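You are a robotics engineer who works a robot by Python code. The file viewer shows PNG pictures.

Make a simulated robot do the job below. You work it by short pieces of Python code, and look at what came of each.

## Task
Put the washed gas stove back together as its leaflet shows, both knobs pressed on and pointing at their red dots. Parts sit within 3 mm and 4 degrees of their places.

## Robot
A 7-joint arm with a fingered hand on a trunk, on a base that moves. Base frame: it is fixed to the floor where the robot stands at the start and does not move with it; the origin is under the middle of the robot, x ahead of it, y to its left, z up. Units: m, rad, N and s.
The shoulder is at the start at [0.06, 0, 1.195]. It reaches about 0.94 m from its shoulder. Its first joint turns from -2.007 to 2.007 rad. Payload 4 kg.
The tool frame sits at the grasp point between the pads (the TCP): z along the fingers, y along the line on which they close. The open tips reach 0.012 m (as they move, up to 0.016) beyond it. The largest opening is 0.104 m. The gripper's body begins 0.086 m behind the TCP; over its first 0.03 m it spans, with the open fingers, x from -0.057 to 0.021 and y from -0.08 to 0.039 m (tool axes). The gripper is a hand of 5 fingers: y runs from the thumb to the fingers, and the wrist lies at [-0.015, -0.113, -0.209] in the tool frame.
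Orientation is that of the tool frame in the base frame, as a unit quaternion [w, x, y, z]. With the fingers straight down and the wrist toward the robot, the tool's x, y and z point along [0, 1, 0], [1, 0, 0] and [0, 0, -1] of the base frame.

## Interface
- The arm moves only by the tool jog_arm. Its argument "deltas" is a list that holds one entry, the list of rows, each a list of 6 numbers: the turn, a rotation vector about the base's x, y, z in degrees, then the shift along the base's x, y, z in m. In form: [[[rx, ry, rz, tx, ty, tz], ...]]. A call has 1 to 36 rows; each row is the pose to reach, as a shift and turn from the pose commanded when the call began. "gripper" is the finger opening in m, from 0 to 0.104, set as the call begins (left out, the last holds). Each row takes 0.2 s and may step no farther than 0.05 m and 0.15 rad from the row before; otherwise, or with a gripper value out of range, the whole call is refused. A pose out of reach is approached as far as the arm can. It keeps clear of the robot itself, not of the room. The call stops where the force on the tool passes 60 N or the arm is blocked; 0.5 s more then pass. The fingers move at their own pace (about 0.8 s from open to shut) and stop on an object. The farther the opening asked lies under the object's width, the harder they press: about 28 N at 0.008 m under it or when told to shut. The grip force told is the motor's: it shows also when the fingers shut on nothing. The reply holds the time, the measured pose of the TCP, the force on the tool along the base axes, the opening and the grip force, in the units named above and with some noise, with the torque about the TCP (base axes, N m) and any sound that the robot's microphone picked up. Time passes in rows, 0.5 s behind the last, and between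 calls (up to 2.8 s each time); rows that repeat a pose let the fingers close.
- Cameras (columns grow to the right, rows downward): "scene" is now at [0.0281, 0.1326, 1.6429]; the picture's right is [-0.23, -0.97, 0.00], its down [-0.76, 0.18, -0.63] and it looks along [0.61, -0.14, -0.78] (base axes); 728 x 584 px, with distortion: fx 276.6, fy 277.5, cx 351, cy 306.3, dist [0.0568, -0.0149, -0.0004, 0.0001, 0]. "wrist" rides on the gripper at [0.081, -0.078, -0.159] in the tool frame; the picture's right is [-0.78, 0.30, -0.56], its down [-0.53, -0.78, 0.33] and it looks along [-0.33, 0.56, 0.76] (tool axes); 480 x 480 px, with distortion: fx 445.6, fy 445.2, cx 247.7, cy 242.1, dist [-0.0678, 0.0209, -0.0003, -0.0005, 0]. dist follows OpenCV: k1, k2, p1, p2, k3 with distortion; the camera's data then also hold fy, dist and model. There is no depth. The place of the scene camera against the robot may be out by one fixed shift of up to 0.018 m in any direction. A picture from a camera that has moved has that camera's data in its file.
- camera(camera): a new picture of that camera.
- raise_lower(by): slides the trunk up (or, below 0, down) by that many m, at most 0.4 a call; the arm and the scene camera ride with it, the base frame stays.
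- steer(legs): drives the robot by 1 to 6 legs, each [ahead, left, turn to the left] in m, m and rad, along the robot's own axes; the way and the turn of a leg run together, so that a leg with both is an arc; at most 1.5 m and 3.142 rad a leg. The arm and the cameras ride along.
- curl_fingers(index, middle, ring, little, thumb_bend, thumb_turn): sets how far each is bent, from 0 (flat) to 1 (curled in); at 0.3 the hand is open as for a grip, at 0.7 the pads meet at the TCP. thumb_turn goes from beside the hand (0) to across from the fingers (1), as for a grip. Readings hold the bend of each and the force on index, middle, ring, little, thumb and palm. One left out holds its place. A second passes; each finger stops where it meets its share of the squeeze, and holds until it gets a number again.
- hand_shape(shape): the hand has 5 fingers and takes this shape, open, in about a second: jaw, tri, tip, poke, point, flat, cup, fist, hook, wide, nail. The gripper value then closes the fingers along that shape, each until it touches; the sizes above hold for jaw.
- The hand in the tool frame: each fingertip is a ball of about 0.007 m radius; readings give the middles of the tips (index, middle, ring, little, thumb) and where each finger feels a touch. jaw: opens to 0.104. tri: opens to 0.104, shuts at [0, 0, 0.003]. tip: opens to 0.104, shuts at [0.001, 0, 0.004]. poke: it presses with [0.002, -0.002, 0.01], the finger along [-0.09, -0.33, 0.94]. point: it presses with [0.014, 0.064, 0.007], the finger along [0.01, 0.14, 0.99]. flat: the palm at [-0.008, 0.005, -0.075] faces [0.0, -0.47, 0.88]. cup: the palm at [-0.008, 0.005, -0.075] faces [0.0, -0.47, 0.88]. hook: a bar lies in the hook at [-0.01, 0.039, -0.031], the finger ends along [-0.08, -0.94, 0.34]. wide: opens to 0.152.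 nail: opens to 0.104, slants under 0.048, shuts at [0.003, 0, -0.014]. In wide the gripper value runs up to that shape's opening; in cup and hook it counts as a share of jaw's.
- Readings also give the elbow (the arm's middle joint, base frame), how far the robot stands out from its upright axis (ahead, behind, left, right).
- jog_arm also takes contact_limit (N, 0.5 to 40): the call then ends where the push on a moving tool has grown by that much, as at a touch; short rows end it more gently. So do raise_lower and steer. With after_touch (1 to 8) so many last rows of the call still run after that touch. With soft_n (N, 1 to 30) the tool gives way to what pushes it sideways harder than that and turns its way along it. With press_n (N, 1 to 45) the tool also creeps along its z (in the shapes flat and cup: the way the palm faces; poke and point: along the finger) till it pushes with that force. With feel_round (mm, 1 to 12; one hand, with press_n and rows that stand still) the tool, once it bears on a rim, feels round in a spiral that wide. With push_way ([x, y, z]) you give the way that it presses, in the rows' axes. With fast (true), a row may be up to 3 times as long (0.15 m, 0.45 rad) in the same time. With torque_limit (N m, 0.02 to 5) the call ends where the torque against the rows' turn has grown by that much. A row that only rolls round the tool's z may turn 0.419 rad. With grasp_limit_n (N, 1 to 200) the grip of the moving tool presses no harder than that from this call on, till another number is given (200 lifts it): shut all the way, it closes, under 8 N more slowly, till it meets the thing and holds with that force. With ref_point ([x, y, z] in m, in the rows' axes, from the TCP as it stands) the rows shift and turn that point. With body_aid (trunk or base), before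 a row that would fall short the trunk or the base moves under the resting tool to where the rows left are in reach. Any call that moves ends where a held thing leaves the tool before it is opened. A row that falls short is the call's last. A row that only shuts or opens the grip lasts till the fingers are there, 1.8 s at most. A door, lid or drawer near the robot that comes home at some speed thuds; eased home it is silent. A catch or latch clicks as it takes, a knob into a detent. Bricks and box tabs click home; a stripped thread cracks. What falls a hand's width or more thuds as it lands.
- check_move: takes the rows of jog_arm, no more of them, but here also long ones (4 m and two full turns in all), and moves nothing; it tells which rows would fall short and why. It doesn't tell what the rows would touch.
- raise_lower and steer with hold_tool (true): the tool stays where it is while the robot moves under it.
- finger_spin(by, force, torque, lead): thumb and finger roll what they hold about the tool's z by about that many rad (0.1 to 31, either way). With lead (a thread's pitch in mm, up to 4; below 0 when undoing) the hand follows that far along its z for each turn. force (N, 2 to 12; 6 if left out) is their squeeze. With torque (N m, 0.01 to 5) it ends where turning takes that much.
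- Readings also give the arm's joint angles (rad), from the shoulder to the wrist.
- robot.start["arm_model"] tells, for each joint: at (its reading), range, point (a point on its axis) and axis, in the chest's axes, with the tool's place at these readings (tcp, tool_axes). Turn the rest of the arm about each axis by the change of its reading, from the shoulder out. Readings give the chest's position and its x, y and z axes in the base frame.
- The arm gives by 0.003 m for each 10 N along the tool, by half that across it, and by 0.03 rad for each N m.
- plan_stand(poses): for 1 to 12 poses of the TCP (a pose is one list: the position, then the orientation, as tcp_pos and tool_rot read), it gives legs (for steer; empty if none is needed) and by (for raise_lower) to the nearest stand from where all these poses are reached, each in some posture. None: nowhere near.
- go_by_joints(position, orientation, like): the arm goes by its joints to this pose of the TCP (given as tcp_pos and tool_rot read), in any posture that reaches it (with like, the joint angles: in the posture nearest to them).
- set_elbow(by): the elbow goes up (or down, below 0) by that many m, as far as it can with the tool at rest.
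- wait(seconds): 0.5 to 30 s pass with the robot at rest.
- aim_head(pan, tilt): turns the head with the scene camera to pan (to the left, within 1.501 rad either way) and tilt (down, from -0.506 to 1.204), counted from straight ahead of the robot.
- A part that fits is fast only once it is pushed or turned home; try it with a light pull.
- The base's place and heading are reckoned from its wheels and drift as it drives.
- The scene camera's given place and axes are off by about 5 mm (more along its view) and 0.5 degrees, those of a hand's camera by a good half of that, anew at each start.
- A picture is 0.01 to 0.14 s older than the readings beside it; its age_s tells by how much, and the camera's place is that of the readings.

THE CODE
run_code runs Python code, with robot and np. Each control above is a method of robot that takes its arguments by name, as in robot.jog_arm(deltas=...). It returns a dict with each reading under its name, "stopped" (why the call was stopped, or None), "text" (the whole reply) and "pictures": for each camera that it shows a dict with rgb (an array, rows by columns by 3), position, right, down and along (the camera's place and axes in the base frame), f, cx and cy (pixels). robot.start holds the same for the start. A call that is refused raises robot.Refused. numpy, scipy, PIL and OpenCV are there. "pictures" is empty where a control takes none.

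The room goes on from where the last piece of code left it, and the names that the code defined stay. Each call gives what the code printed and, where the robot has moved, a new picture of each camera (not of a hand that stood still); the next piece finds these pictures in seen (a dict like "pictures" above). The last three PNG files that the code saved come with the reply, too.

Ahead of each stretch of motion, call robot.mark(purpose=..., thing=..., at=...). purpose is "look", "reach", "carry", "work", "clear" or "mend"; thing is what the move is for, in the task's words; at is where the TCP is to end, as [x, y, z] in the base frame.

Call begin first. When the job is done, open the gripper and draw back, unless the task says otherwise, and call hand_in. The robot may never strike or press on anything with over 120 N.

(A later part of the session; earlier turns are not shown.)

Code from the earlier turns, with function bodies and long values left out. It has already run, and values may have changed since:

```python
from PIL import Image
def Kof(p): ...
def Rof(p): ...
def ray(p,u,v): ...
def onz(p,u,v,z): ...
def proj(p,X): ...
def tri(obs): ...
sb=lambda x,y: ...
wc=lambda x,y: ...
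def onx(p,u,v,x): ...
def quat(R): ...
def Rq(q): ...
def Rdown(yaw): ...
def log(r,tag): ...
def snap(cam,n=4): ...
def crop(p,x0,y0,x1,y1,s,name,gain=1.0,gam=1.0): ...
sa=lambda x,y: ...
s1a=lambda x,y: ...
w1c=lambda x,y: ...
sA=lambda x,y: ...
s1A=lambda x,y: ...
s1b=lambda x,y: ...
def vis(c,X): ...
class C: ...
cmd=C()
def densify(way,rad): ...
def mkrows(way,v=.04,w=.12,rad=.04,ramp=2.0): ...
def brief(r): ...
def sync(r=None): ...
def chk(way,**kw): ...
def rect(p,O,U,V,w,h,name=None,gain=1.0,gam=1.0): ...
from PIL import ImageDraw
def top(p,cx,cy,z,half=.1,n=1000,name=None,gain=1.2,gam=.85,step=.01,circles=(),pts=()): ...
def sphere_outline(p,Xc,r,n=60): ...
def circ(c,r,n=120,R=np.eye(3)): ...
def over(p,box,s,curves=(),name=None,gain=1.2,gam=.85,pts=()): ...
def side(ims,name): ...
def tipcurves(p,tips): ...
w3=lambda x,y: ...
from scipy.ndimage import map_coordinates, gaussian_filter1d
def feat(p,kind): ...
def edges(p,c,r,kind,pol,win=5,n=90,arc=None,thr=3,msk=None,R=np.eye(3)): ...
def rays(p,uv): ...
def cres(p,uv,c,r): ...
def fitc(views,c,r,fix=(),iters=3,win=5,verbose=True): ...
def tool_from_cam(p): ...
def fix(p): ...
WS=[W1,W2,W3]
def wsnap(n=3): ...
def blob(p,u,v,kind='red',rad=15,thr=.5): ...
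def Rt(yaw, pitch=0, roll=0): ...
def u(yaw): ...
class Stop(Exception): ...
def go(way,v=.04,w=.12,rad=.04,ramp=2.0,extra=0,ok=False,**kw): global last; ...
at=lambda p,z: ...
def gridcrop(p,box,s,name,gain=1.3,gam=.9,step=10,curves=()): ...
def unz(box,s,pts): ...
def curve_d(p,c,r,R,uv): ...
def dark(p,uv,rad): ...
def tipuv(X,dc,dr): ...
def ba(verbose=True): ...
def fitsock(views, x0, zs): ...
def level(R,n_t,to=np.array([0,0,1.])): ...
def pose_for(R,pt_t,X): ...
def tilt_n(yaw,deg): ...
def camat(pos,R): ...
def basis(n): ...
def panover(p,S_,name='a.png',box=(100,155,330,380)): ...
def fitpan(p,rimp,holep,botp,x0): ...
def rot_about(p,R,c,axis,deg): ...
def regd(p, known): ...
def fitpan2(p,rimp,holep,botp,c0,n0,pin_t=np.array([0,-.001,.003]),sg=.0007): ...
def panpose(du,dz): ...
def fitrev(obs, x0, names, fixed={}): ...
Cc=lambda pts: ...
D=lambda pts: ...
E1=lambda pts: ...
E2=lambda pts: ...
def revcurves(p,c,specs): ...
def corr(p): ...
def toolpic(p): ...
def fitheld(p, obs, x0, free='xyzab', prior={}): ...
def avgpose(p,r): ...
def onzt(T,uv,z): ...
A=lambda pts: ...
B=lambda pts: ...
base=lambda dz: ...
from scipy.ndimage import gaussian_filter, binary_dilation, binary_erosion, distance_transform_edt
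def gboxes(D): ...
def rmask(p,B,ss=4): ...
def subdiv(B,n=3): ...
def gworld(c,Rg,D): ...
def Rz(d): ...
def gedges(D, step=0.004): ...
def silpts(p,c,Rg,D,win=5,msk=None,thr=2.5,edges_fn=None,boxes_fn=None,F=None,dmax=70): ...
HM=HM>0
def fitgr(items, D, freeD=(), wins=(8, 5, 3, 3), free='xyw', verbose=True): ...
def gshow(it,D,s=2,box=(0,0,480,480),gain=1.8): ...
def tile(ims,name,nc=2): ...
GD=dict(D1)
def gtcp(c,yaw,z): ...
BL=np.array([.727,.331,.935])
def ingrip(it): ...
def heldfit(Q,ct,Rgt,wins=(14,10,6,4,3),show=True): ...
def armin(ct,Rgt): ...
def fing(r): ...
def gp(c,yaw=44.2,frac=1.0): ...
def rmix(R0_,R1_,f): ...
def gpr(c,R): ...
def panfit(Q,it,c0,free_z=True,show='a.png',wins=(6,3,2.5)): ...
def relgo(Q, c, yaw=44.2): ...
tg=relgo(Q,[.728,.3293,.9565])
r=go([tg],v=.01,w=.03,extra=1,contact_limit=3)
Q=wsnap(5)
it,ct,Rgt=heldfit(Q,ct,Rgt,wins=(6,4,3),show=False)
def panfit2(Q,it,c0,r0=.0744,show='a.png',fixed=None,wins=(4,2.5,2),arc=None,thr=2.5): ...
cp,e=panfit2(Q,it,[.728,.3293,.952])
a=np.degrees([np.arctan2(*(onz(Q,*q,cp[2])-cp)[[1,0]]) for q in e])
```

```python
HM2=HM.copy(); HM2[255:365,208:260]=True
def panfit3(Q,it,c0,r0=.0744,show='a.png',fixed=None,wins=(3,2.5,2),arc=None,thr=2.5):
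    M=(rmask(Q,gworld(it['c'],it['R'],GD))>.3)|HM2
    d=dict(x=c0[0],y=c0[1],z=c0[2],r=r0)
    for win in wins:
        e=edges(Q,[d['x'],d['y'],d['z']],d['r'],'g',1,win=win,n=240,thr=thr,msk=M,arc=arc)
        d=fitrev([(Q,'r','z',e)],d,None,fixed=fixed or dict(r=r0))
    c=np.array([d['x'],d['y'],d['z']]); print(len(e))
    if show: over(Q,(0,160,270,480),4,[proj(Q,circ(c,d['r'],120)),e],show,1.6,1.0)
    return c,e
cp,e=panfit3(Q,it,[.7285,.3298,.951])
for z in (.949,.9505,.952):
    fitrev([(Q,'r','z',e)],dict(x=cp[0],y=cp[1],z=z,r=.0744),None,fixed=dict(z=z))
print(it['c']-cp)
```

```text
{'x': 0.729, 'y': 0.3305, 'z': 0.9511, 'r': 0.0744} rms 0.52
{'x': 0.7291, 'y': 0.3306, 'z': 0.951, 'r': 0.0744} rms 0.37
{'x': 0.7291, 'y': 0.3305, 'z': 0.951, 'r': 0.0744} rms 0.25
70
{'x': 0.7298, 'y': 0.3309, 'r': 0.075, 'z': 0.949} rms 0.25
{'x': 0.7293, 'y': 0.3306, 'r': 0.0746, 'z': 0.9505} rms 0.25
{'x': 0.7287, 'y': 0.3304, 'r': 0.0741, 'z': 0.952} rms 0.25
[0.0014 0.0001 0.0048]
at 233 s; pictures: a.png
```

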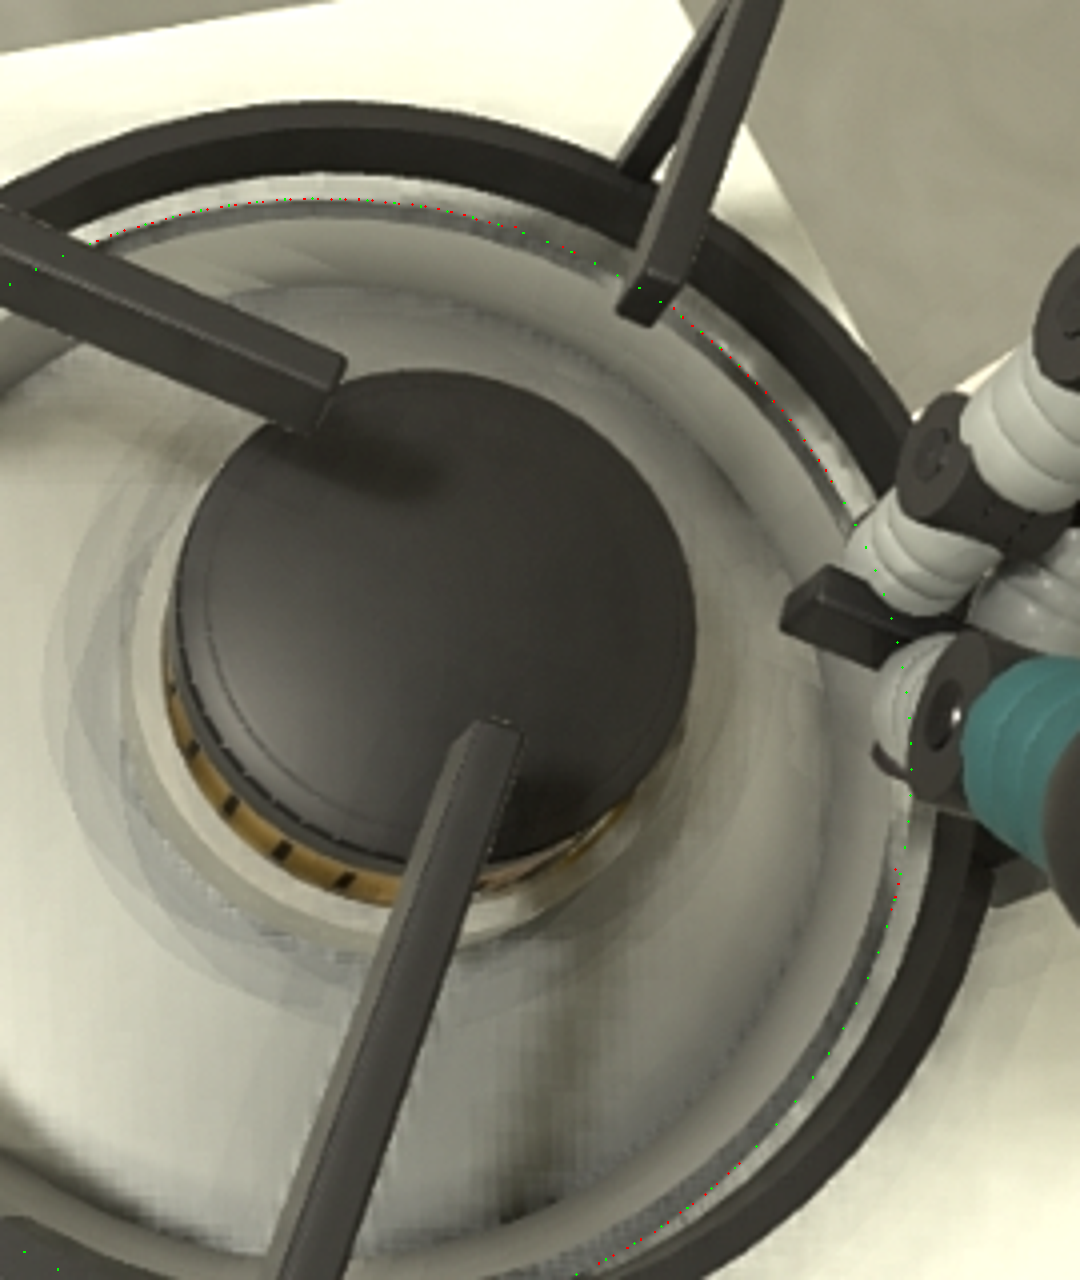

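```python
p0=cmd.p.copy()
r=go([(p0+[-.0013,0,-.002],cmd.R),(p0+[-.0013,0,-.0225],cmd.R)],v=.003,rad=.002,contact_limit=2.5,ok=True); fing(r)
Q=wsnap(5); it,ct,Rgt=heldfit(Q,ct,Rgt,wins=(8,6,4,3),show=False)
cp,e=panfit3(Q,it,cp); print(it['c']-cp)
```

```text
{'stopped': "stopped in row 10: the force on the tool changed by as much as was asked; the commanded pose now lies on the row's line, as far along as the tool got", 'time_s': 235.7, 'tcp_pos': [0.7595, 0.2984, 1.0027], 'ft_force': [1.1, 0.8, -1.1], 'ft_torque': [-0.07, -0.11, -0.02], 'grip_width': 0.0006, 'grip_force': 28.0, 'finger forces': [13.1, 13.6, 3.8, 0.0, 25.3, 0.1], 'joint angles': [-0.456, 0.848, 0.195, 1.429, 0.15, 0.164, -0.239]}
   touch [[0.0077, 0.0006, 0.0041], [-0.0087, 0.0019, 0.0027], [-0.0284, -0.0006, -0.0028], None, [-0.001, -0.0032, 0.0027]]
   joints allow a turn about the tool's z of [2.094, -1.745]
   stopped in row 10 the force on the tool changed by as much as was asked; the commanded pose now lies on the row's line, as far along as the tool got
235.7 [0.7, 0.7, 0.75, 0.76, 0.69, 1.0] [13.1, 13.6, 3.8, 0.0, 25.3, 0.1] 28.0 None
[[0.0094, 0.0053, 0.0042], [-0.0074, 0.006, 0.0048], [-0.0265, -0.0027, -0.0088], [-0.0381, -0.0019, -0.0217], [-0.0015, -0.0073, 0.0028]]
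[[0.0077, 0.0006, 0.0041], [-0.0087, 0.0019, 0.0027], [-0.0284, -0.0006, -0.0028], None, [-0.001, -0.0032, 0.0027]]
W83 tcp [0.7588 0.2979 1.0044] err mm [-0. -0.  0.] deg [-0.  0. -0.]
rms 0.79 mad 0.19 {}
127 [0.7266 0.3287 0.9381] [ 0.07  0.09 44.41]
in tool [ 0.037  -0.0111  0.07  ] [174.52  -4.95  84.45]
{'x': 0.7323, 'y': 0.33, 'z': 0.9167, 'r': 0.0744} rms 0.08
{'x': 0.7324, 'y': 0.33, 'z': 0.9161, 'r': 0.0744} rms 0.75
{'x': 0.7323, 'y': 0.33, 'z': 0.9159, 'r': 0.0744} rms 0.59
22
[-0.0057 -0.0013  0.0221]
at 236 s; pictures: scene, wrist, a.png
```

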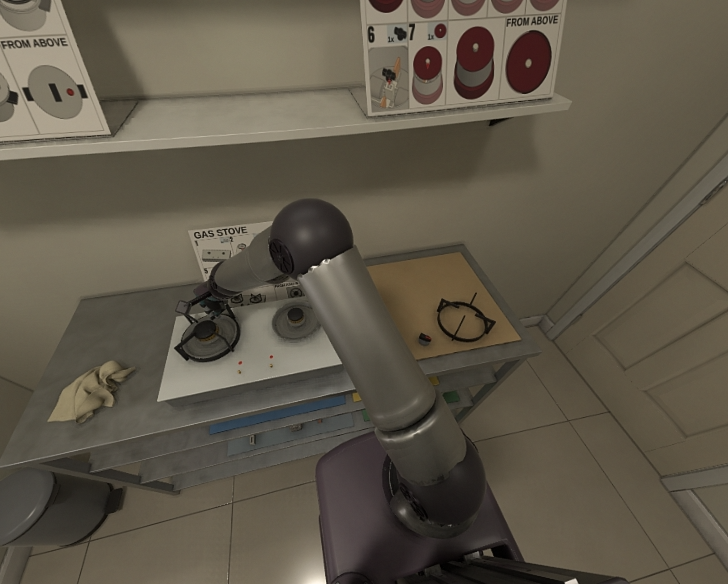

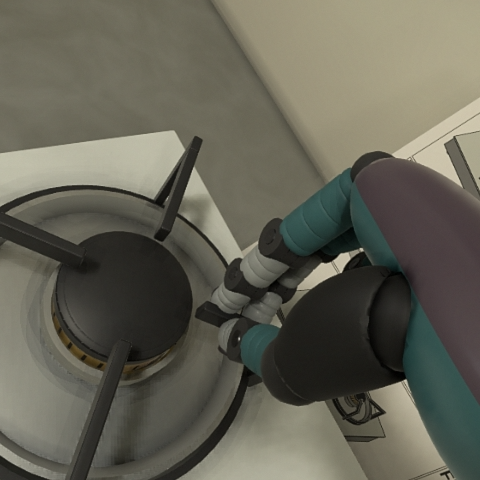

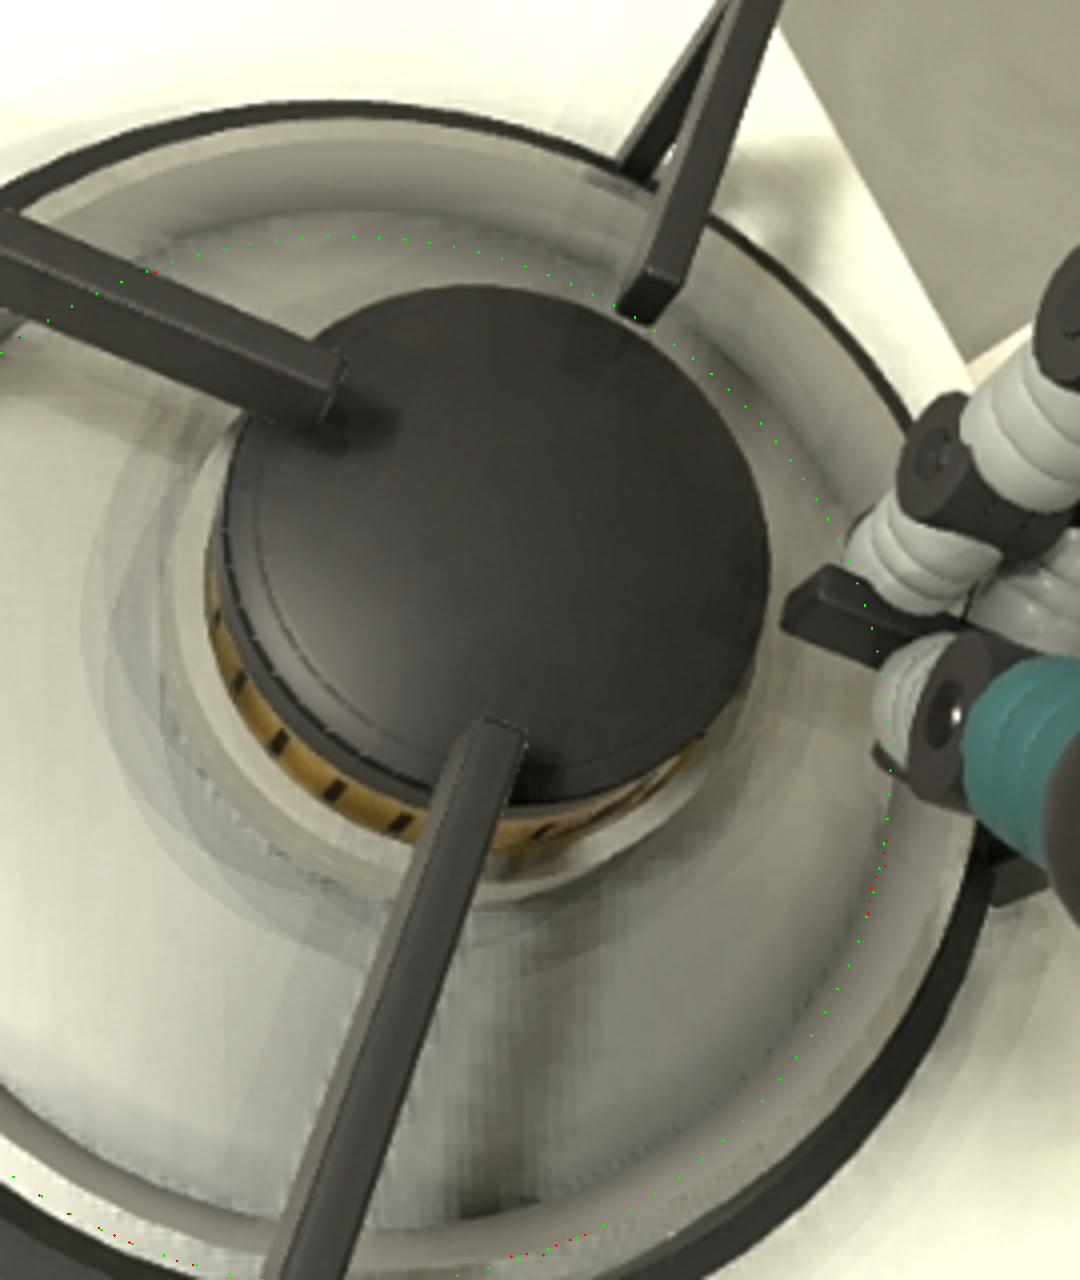

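```python
def panfit4(Q,it,c0,far=[(-100,105)],near=[(190,250)],show='a.png'):
    B=gworld(it['c'],it['R'],GD)[:8]; M=binary_dilation(rmask(Q,B)>.1,iterations=3)|HM2
    d=dict(x=c0[0],y=c0[1],z=c0[2],r=.0744)
    for win in (5,3,2.5):
        c=[d['x'],d['y'],d['z']]
        e=np.r_[edges(Q,c,d['r'],'g',-1,win=win,n=240,thr=5,msk=M,arc=far),edges(Q,c,d['r'],'g',1,win=win,n=240,thr=5,msk=M,arc=near)]
        d=fitrev([(Q,'r','z',e)],d,None,fixed=dict(r=.0744))
    c=np.array([d['x'],d['y'],d['z']]); print(len(e))
    if show: over(Q,(0,160,270,480),4,[proj(Q,circ(c,d['r'],120)),e],show,1.6,1.0)
    return c
cp=panfit4(Q,it,[.7275,.3295,.951]); print(it['c']-cp)
r=robot.wait(seconds=.5); fing(r)
```

```text
{'x': 0.7279, 'y': 0.3298, 'z': 0.9523, 'r': 0.0744} rms 0.2
{'x': 0.7279, 'y': 0.3298, 'z': 0.9523, 'r': 0.0744} rms 0.21
{'x': 0.7279, 'y': 0.3298, 'z': 0.9523, 'r': 0.0744} rms 0.21
65
[-0.0013 -0.0011 -0.0142]
236.2 [0.7, 0.7, 0.75, 0.76, 0.69, 1.0] [12.9, 13.5, 3.5, 0.0, 25.2, 0.0] 26.8 [0.14, 0.58, -1.77]
[[0.0094, 0.0053, 0.0042], [-0.0074, 0.006, 0.0048], [-0.0265, -0.0027, -0.0088], [-0.0381, -0.0019, -0.0217], [-0.0015, -0.0073, 0.0028]]
[[0.0076, 0.001, 0.0043], [-0.0081, 0.002, 0.0029], [-0.0291, -0.0003, -0.0027], None, [-0.0004, -0.0033, 0.0035]]
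at 236 s; pictures: scene, wrist, a.png
```

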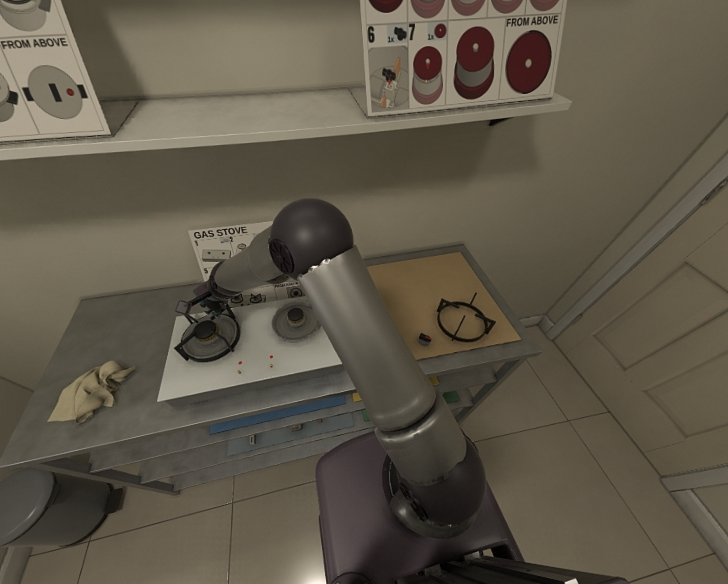

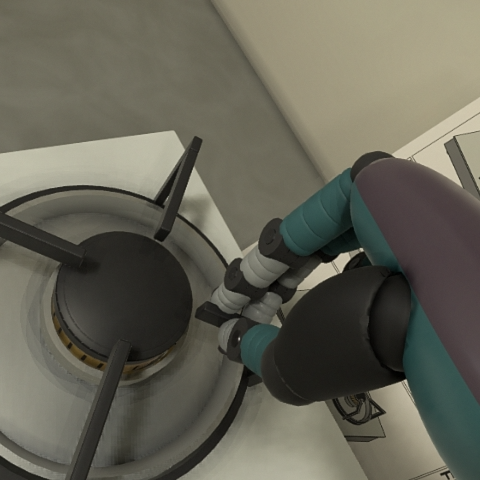

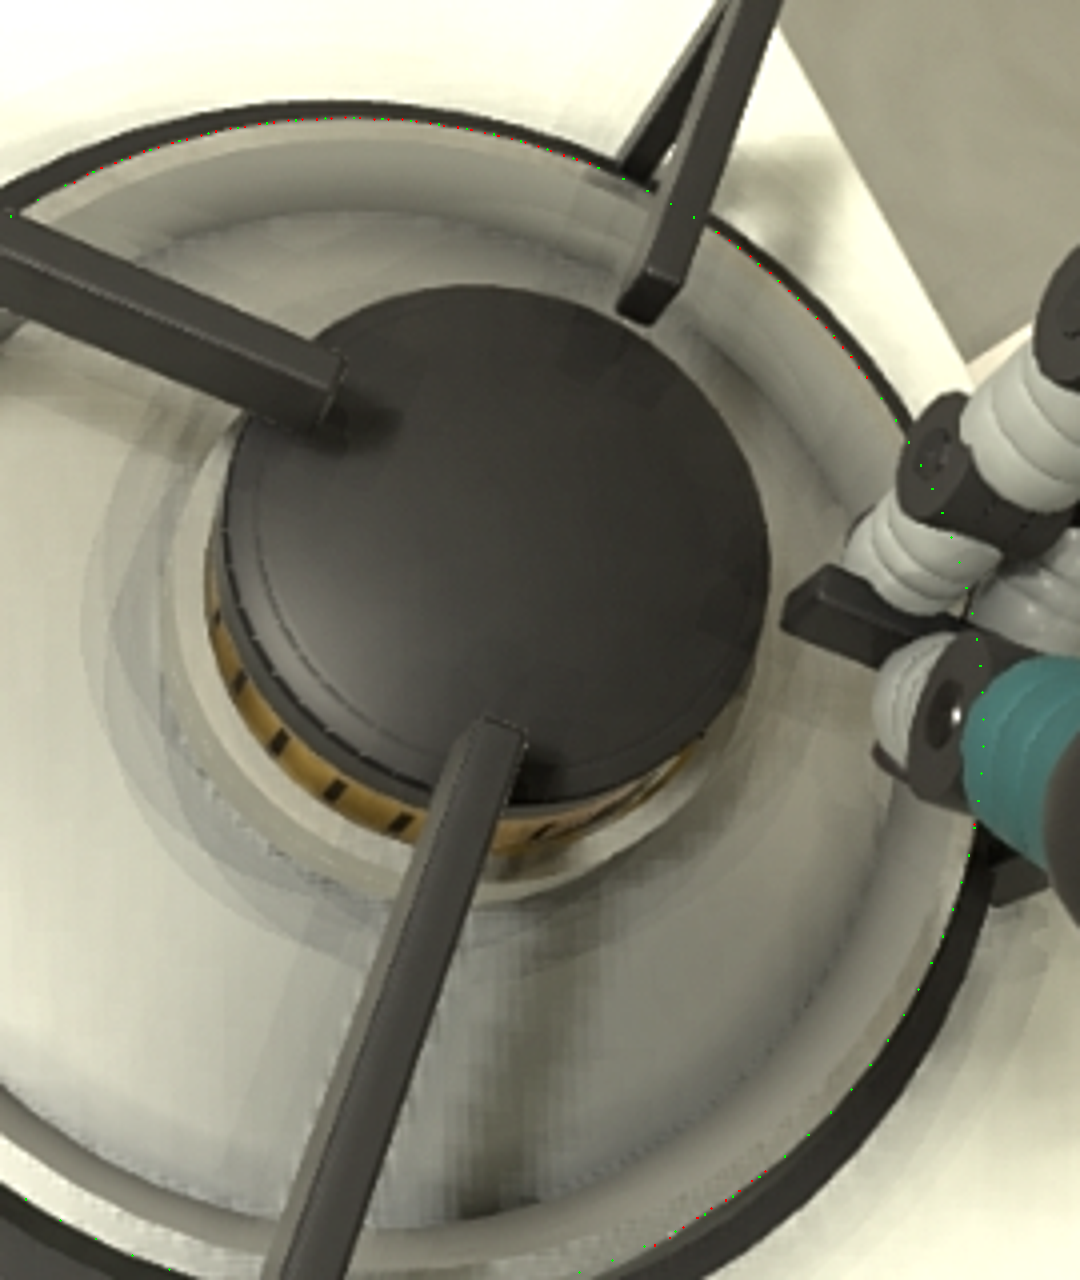

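```python
def lineedge(p,a,b,z,pol,n=30,win=5,F=None):
    F=feat(p,'g') if F is None else F; a=np.array(a,float);b=np.array(b,float); d=(b-a)/np.linalg.norm(b-a); nn=np.array([d[1],-d[0]]); s=np.arange(-win,win+.01,.25); out=[]
    for f in np.linspace(0,1,n):
        q=a+(b-a)*f; xy=q+s[:,None]*nn; v=map_coordinates(F,[xy[:,1],xy[:,0]],order=1); g=gaussian_filter1d(v,2.5,order=1,mode='nearest'); g=np.abs(g) if pol==0 else g*pol; k=np.argmax(g)
        if 1<k<len(s)-2: dk=(g[k-1]-g[k+1])/(2*(g[k-1]-2*g[k]+g[k+1])+1e-12); out.append(onz(p,*(q+(s[k]+dk*.25)*nn),z)[:2])
    P=np.array(out); m=P.mean(0); v=np.linalg.svd(P-m)[2]; print('line',m.round(4),'angle',np.degrees(np.arctan2(v[0,1],v[0,0])).round(2),'rms mm',(1e3*((P-m)@v[1]).std()).round(2)); return m,v[0]
lineedge(Q,(4,153),(168,131),.937,0); lineedge(Q,(205,185),(238,245),.937,0)
B=gworld(it['c'],it['R'],GD)[:8]; M=binary_dilation(rmask(Q,B)>.1,iterations=4)|HM2
for z in (.983,.985,.987):
    d=dict(x=.728,y=.33,z=z,r=.032)
    for win in (10,5,3):
        e=edges(Q,[d['x'],d['y'],z],d['r'],'g',1,win=win,n=120,thr=4,msk=M,arc=[(-75,80)])
        d=fitrev([(Q,'r','z',e)],d,None,fixed=dict(z=z))
over(Q,(30,210,230,400),5,[proj(Q,circ([d['x'],d['y'],z],d['r'],120)),e],'a.png',2,1.0)
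print(it['c'])
```

```text
line [0.7688 0.4431] angle -0.83 rms mm 0.07
line [0.8318 0.3696] angle -90.89 rms mm 0.05
{'x': 0.7264, 'y': 0.3319, 'r': 0.0309, 'z': 0.983} rms 0.75
{'x': 0.7266, 'y': 0.332, 'r': 0.0307, 'z': 0.983} rms 0.6
{'x': 0.7266, 'y': 0.332, 'r': 0.0307, 'z': 0.983} rms 0.53
{'x': 0.7256, 'y': 0.3315, 'r': 0.0305, 'z': 0.985} rms 0.59
{'x': 0.7257, 'y': 0.3316, 'r': 0.0304, 'z': 0.985} rms 0.59
{'x': 0.7257, 'y': 0.3316, 'r': 0.0304, 'z': 0.985} rms 0.53
{'x': 0.7239, 'y': 0.3305, 'r': 0.031, 'z': 0.987} rms 0.79
{'x': 0.7248, 'y': 0.3311, 'r': 0.03, 'z': 0.987} rms 0.67
{'x': 0.7248, 'y': 0.3311, 'r': 0.03, 'z': 0.987} rms 0.53
[0.7266 0.3287 0.9381]
at 236 s; pictures: a.png
```

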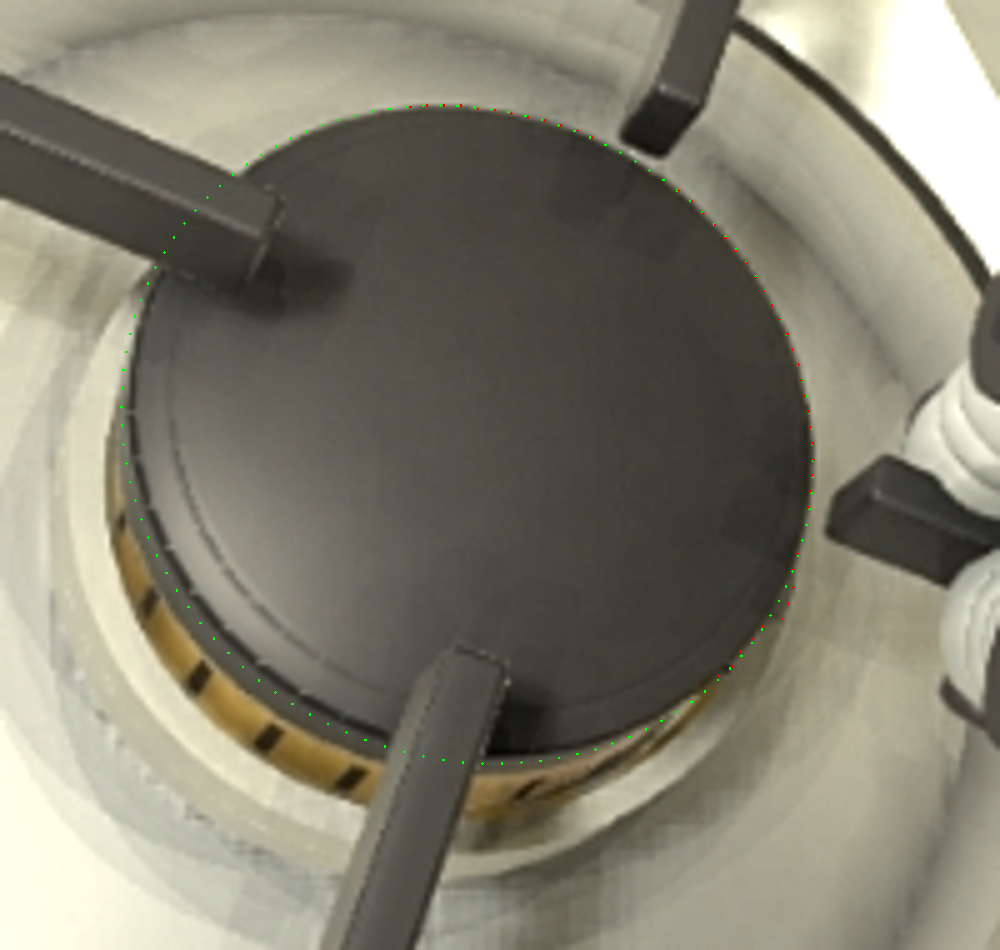

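```python
idx=[i for i,p in enumerate(WS) if p['tool'][0][1]>.2]
print([i+1 for i in idx])
ims=[]
for i in idx[:30]:
    im=Image.fromarray(WS[i]['rgb']).resize((300,300)); ImageDraw.Draw(im).text((5,5),'W%d'%(i+1),fill=(255,255,0)); ims.append(im)
tile(ims,'a.png',5)
```

```text
[2, 13, 14, 15, 16, 17, 18, 19, 20, 21, 22, 35, 36, 37, 38, 39, 54, 55, 56, 57, 60, 61, 62, 63, 81, 82, 83]
at 236 s; pictures: a.png
```

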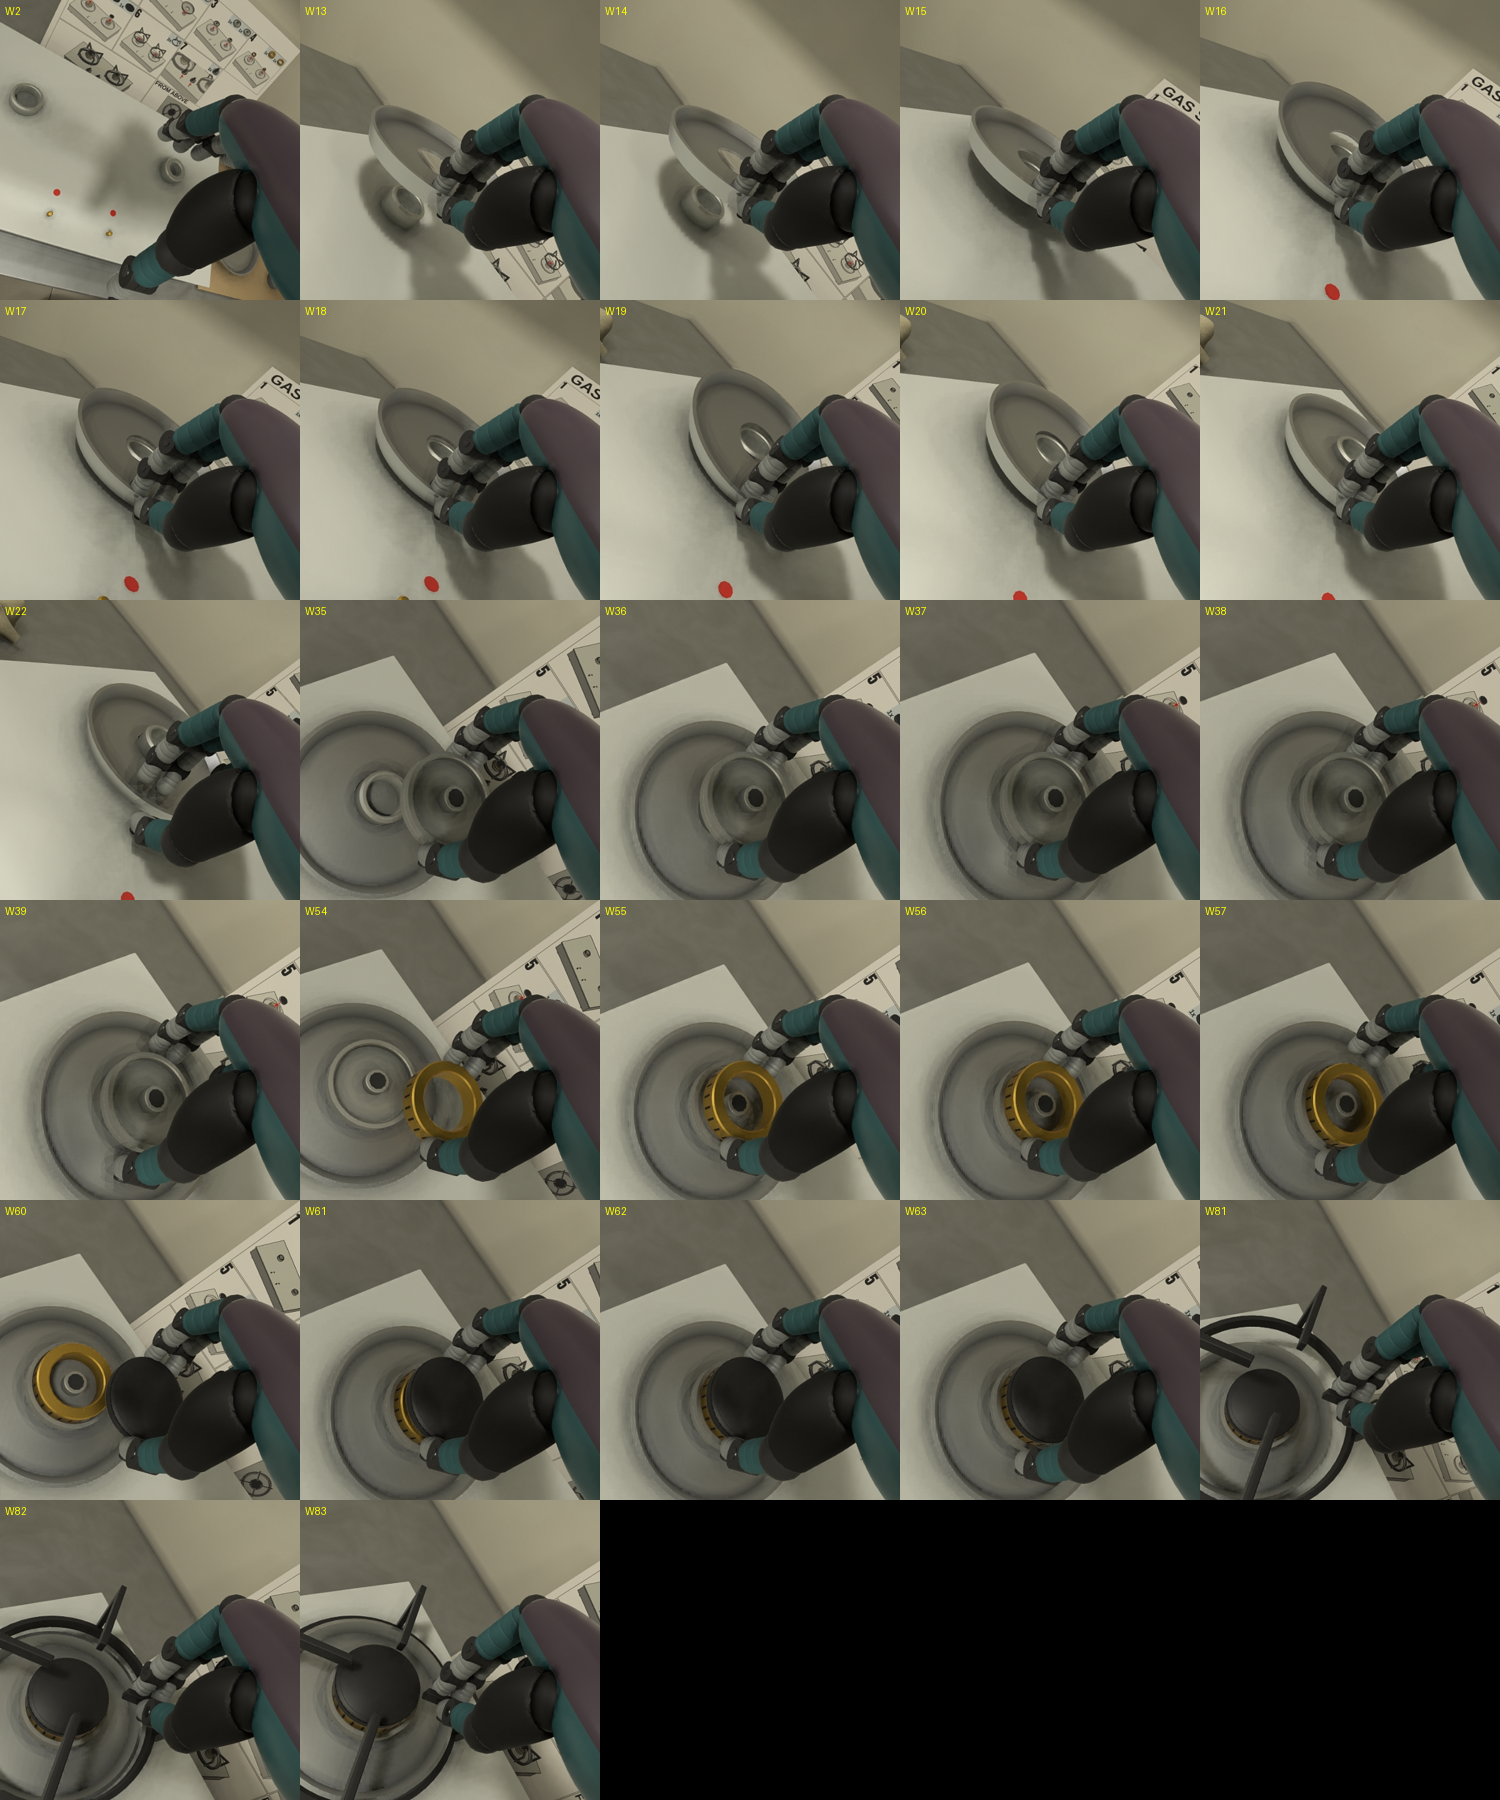

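```python
def corner(p,l1,l2,z):
    m1,v1=lineedge(p,*l1,z,0); m2,v2=lineedge(p,*l2,z,0); s=np.linalg.solve(np.c_[v1,-v2],m2-m1); return m1+s[0]*v1
P=WS[34]
d=dict(x=.727,y=.331,z=.951,r=.0744)
for win in (6,3,2.5):
    e=edges(P,[d['x'],d['y'],d['z']],d['r'],'g',1,win=win,n=180,thr=3,msk=HM,arc=[(10,110),(170,250)])
    d=fitrev([(P,'r','z',e)],d,None,fixed=dict(r=.0744))
pc=np.array([d['x'],d['y'],d['z']])
k=corner(P,((5,143),(145,91)),((156,98),(222,190)),pc[2]-.0145); print('pan-corner',pc[:2]-k)
k83=corner(Q,((4,153),(168,131)),((205,185),(238,245)),cp[2]-.0145); print('pan-corner now',cp[:2]-k83,'grate',it['c'][:2]-k83)
I1=top(P,pc[0],pc[1],pc[2],.03,700,None,1.8,1.0,.005,circles=[(pc[0],pc[1],.012),(pc[0],pc[1],.018)],pts=[pc[:2]])
P2=WS[59]; I2=over(P2,(30,210,200,380),4,[],None,1.8,1)
tile([I1,over(P,(70,250,200,380),5.4,[proj(P,circ(pc,.0744,120))],None,1.8,1)],'a.png')
```

```text
{'x': 0.7286, 'y': 0.3297, 'z': 0.9529, 'r': 0.0744} rms 1.97
{'x': 0.7291, 'y': 0.3297, 'z': 0.9524, 'r': 0.0744} rms 0.33
{'x': 0.7292, 'y': 0.3297, 'z': 0.9523, 'r': 0.0744} rms 0.16
line [0.7852 0.4426] angle -0.78 rms mm 0.09
line [0.8332 0.3968] angle -90.94 rms mm 0.06
pan-corner [-0.1047 -0.1122]
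line [0.7684 0.4425] angle -0.83 rms mm 0.07
line [0.8312 0.3693] angle -90.89 rms mm 0.05
pan-corner now [-0.1044 -0.1118] grate [-0.1057 -0.1129]
at 236 s; pictures: a.png
```

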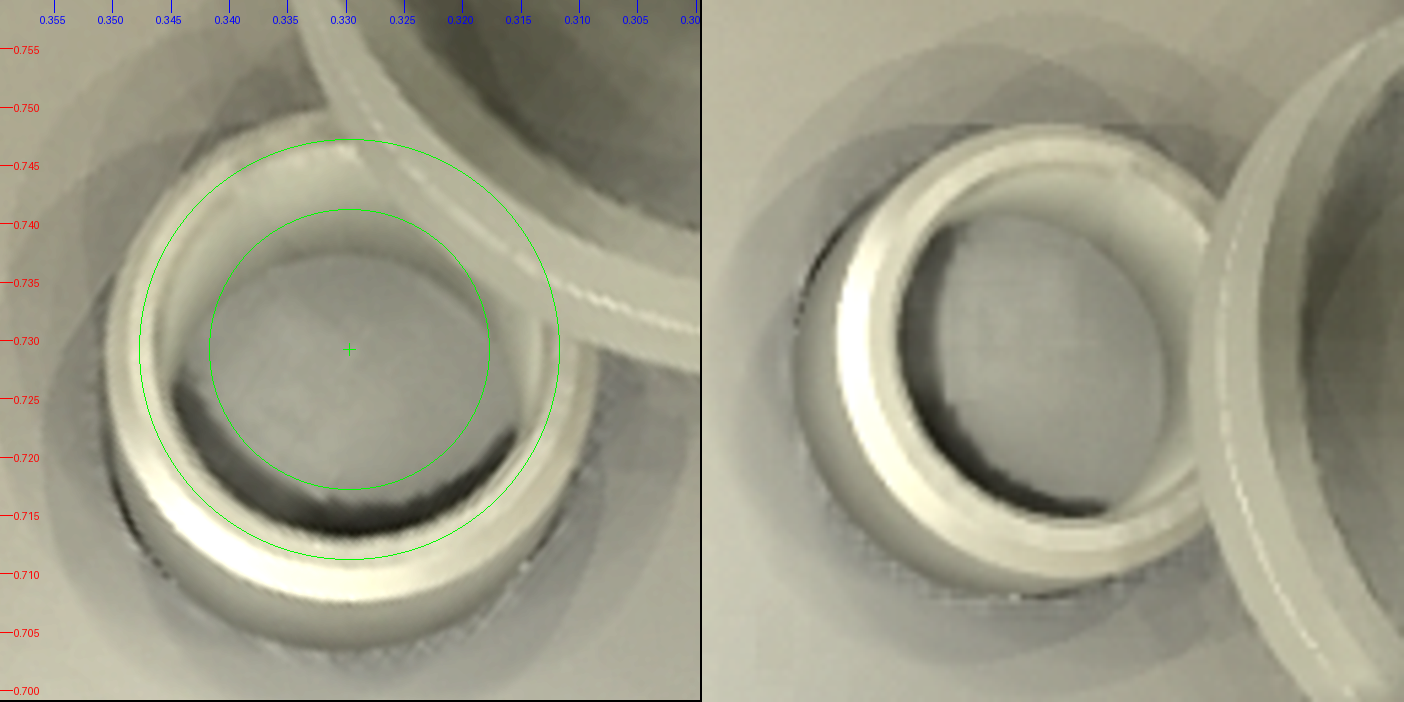

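```python
def panin(P,c0=(.728,.330,.952),arc=[(10,110),(170,250)]):
    d=dict(x=c0[0],y=c0[1],z=c0[2],r=.0744)
    for win in (7,3,2.5):
        e=edges(P,[d['x'],d['y'],d['z']],d['r'],'g',1,win=win,n=180,thr=3,msk=HM,arc=arc)
        d=fitrev([(P,'r','z',e)],d,None,fixed=dict(r=.0744))
    return np.array([d['x'],d['y'],d['z']])
def shifted(P,e):
    q=dict(P); q['position']=P['position']+e; return q
PC=np.array([.728,.330,.951])
Ps={}
for i in (35,54,60,63):
    Ps[i]=shifted(WS[i-1],PC-panin(WS[i-1]))
Ps[83]=shifted(Q,PC-cp); Ps[82]=shifted(WS[81],PC-np.array([.7291,.3305,.951]))
for i in Ps: print(i,Ps[i]['position'])
cs=lambda *rs:[(PC[0],PC[1],r_) for r_ in rs]
tile([top(Ps[54],*PC[:2],.963,.045,700,None,1.8,1,.01,circles=cs(.036),pts=[PC[:2]]),top(Ps[60],*PC[:2],.977,.045,700,None,1.8,1,.01,circles=cs(.03),pts=[PC[:2]]),
      top(Ps[83],*PC[:2],.981,.045,700,None,2.2,1,.01,circles=cs(.03),pts=[PC[:2]]),top(Ps[63],*PC[:2],.981,.045,700,None,2.2,1,.01,circles=cs(.03),pts=[PC[:2]])],'a.png')
```

```text
{'x': 0.7277, 'y': 0.3292, 'z': 0.9543, 'r': 0.0744} rms 1.23
{'x': 0.7282, 'y': 0.3292, 'z': 0.9539, 'r': 0.0744} rms 0.46
{'x': 0.7287, 'y': 0.3295, 'z': 0.9531, 'r': 0.0744} rms 0.27
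{'x': 0.7275, 'y': 0.3308, 'z': 0.9528, 'r': 0.0744} rms 1.65
{'x': 0.7273, 'y': 0.3308, 'z': 0.9529, 'r': 0.0744} rms 0.37
{'x': 0.7274, 'y': 0.3308, 'z': 0.9529, 'r': 0.0744} rms 0.25
{'x': 0.728, 'y': 0.3294, 'z': 0.9518, 'r': 0.0744} rms 1.98
{'x': 0.7279, 'y': 0.3294, 'z': 0.9519, 'r': 0.0744} rms 0.3
{'x': 0.728, 'y': 0.3293, 'z': 0.9518, 'r': 0.0744} rms 0.23
{'x': 0.7277, 'y': 0.3306, 'z': 0.9527, 'r': 0.0744} rms 1.46
{'x': 0.7274, 'y': 0.3305, 'z': 0.9531, 'r': 0.0744} rms 0.23
{'x': 0.7274, 'y': 0.3305, 'z': 0.9531, 'r': 0.0744} rms 0.29
35 [0.637  0.3421 1.1607]
54 [0.6404 0.3294 1.1661]
60 [0.6371 0.3285 1.1706]
63 [0.6192 0.3687 1.141 ]
83 [0.6462 0.2898 1.1634]
82 [0.6484 0.2909 1.1826]
at 236 s; pictures: a.png
```

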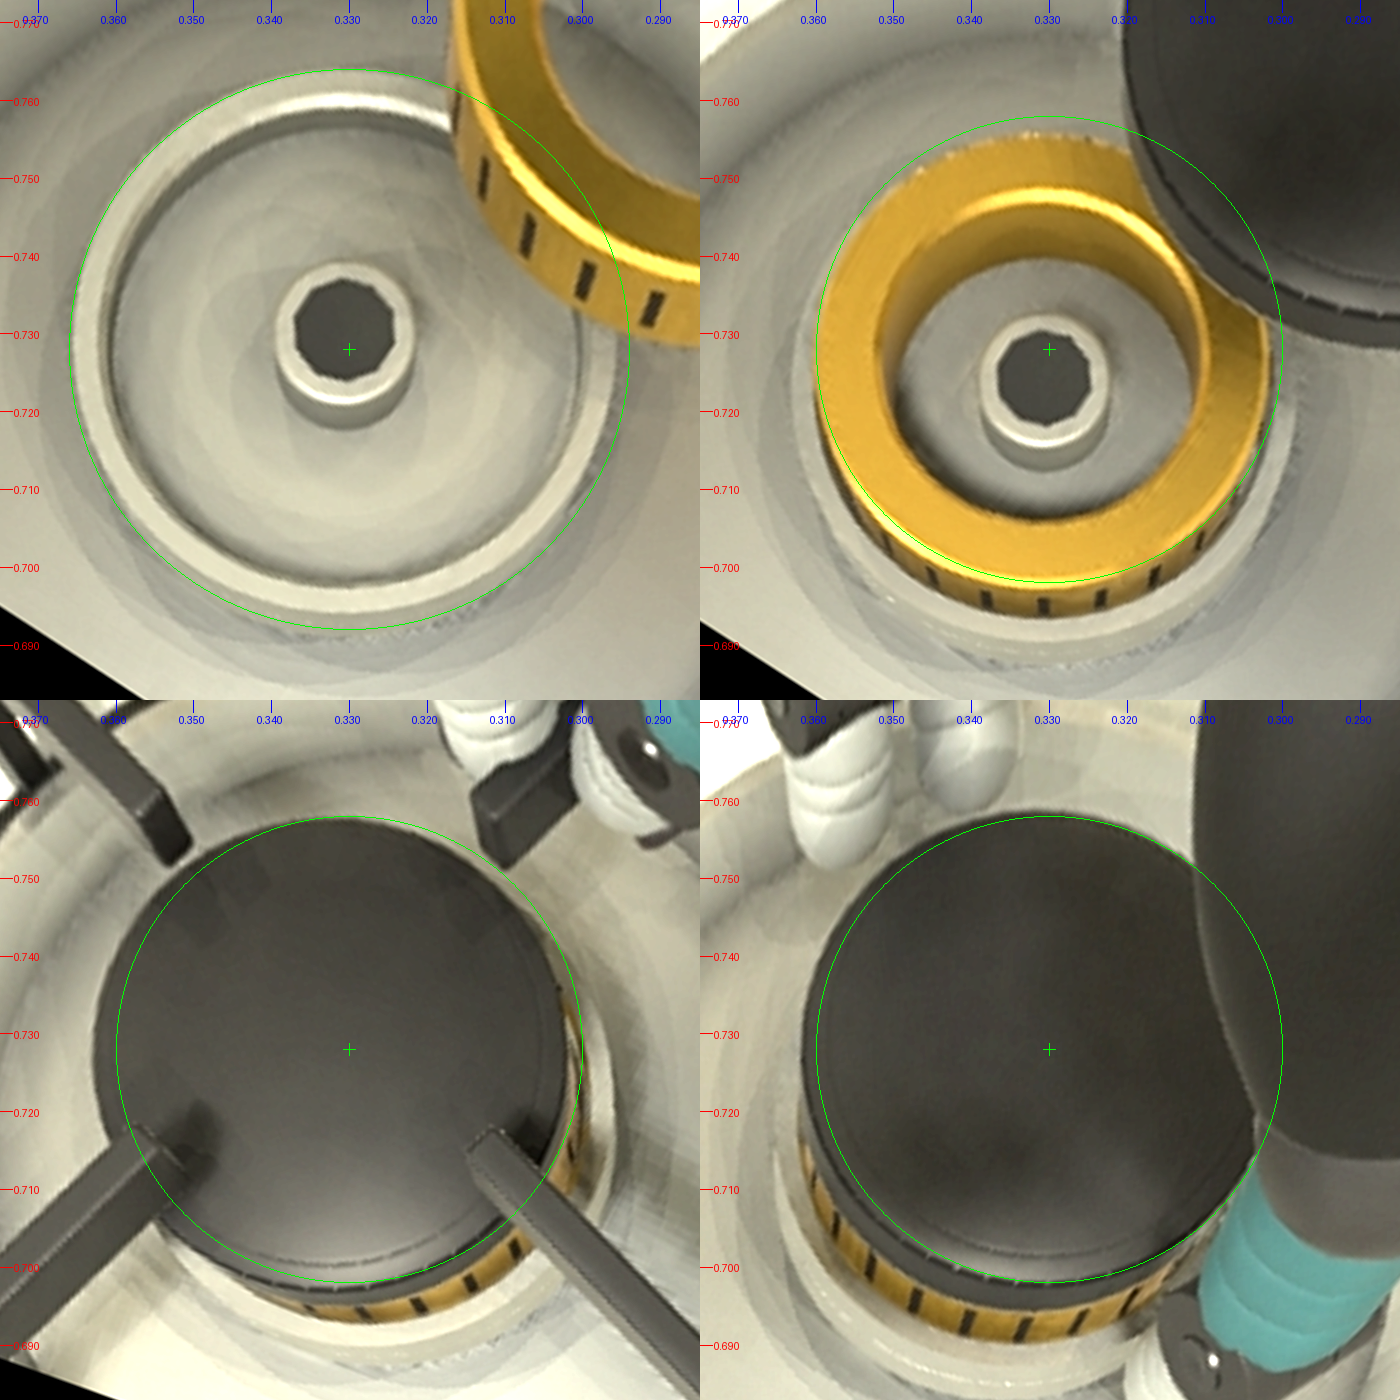

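```python
Ps[81]=shifted(WS[80],PC-np.array([.7282,.3294,.9519]))
def gm(i):
    if i in(81,82,83):
        P=Ps[i]; t,R=WS[i-1]['tool']; c=t+R@ct+(P['position']-WS[i-1]['position']); B=gworld(c,R@Rgt,GD)[:8]
        return binary_dilation(rmask(P,B)>.1,iterations=6)|HM2
    m=HM.copy(); return m
d=dict(x=.7265,y=.3319,r=.0302,z1=.9835,z0=.979)
for win in (5,3,2.5):
    obs=[]
    for i in (82,83,63):
        P=Ps[i]; v=np.array([d['x'],d['y']])-P['position'][:2]; a=np.degrees(np.arctan2(v[1],v[0]))
        M=gm(i) if i!=63 else None
        e=edges(P,[d['x'],d['y'],d['z1']],d['r'],'g',1,win=win,n=120,thr=4,msk=M,arc=[(a-75,a+75)] if i!=63 else [(-25,55)])
        e0=edges(P,[d['x'],d['y'],d['z0']],d['r'],'rb',1,win=win,n=120,thr=3,msk=M,arc=[(a+180-55,a+180+50)] if i!=63 else [(105,205)])
        obs+=[(P,'r','z1',e),(P,'r','z0',e0)]
    d=fitrev(obs,d,None)
ims=[]
for k,i in enumerate((82,83,63)):
    P=Ps[i]; q=proj(P,[d['x'],d['y'],.98])[0].astype(int); b=(max(q[0]-95,0),q[1]-95,max(q[0]-95,0)+190,q[1]+95)
    ims.append(over(P,b,3.7,[proj(P,circ([d['x'],d['y'],d['z1']],d['r'],90)),np.r_[obs[2*k][3],obs[2*k+1][3]],proj(P,circ([d['x'],d['y'],d['z0']],d['r'],90))],None,2.2,1))
tile(ims,'a.png')
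# socket in W35, same registration
P=Ps[35]; s=dict(x=.7278,y=.3298,z=.951,r=.021,ri=.017)
for win in (4,3,2):
    e=edges(P,[s['x'],s['y'],s['z']],s['r'],'g',-1,win=win,n=90,thr=2,arc=[(5,265)])
    s=fitrev([(P,'r','z',e)],s,None,fixed=dict(z=.951,ri=.017))
```

```text
{'x': 0.7261, 'y': 0.3319, 'r': 0.03, 'z1': 0.9839, 'z0': 0.9771} rms 0.28
{'x': 0.7261, 'y': 0.3319, 'r': 0.03, 'z1': 0.9839, 'z0': 0.9771} rms 0.26
{'x': 0.7261, 'y': 0.3319, 'r': 0.03, 'z1': 0.9839, 'z0': 0.9771} rms 0.26
{'x': 0.7277, 'y': 0.33, 'r': 0.0211, 'z': 0.951, 'ri': 0.017} rms 0.48
{'x': 0.7277, 'y': 0.3301, 'r': 0.021, 'z': 0.951, 'ri': 0.017} rms 0.4
{'x': 0.7277, 'y': 0.3301, 'r': 0.0211, 'z': 0.951, 'ri': 0.017} rms 0.15
at 236 s; pictures: a.png
```

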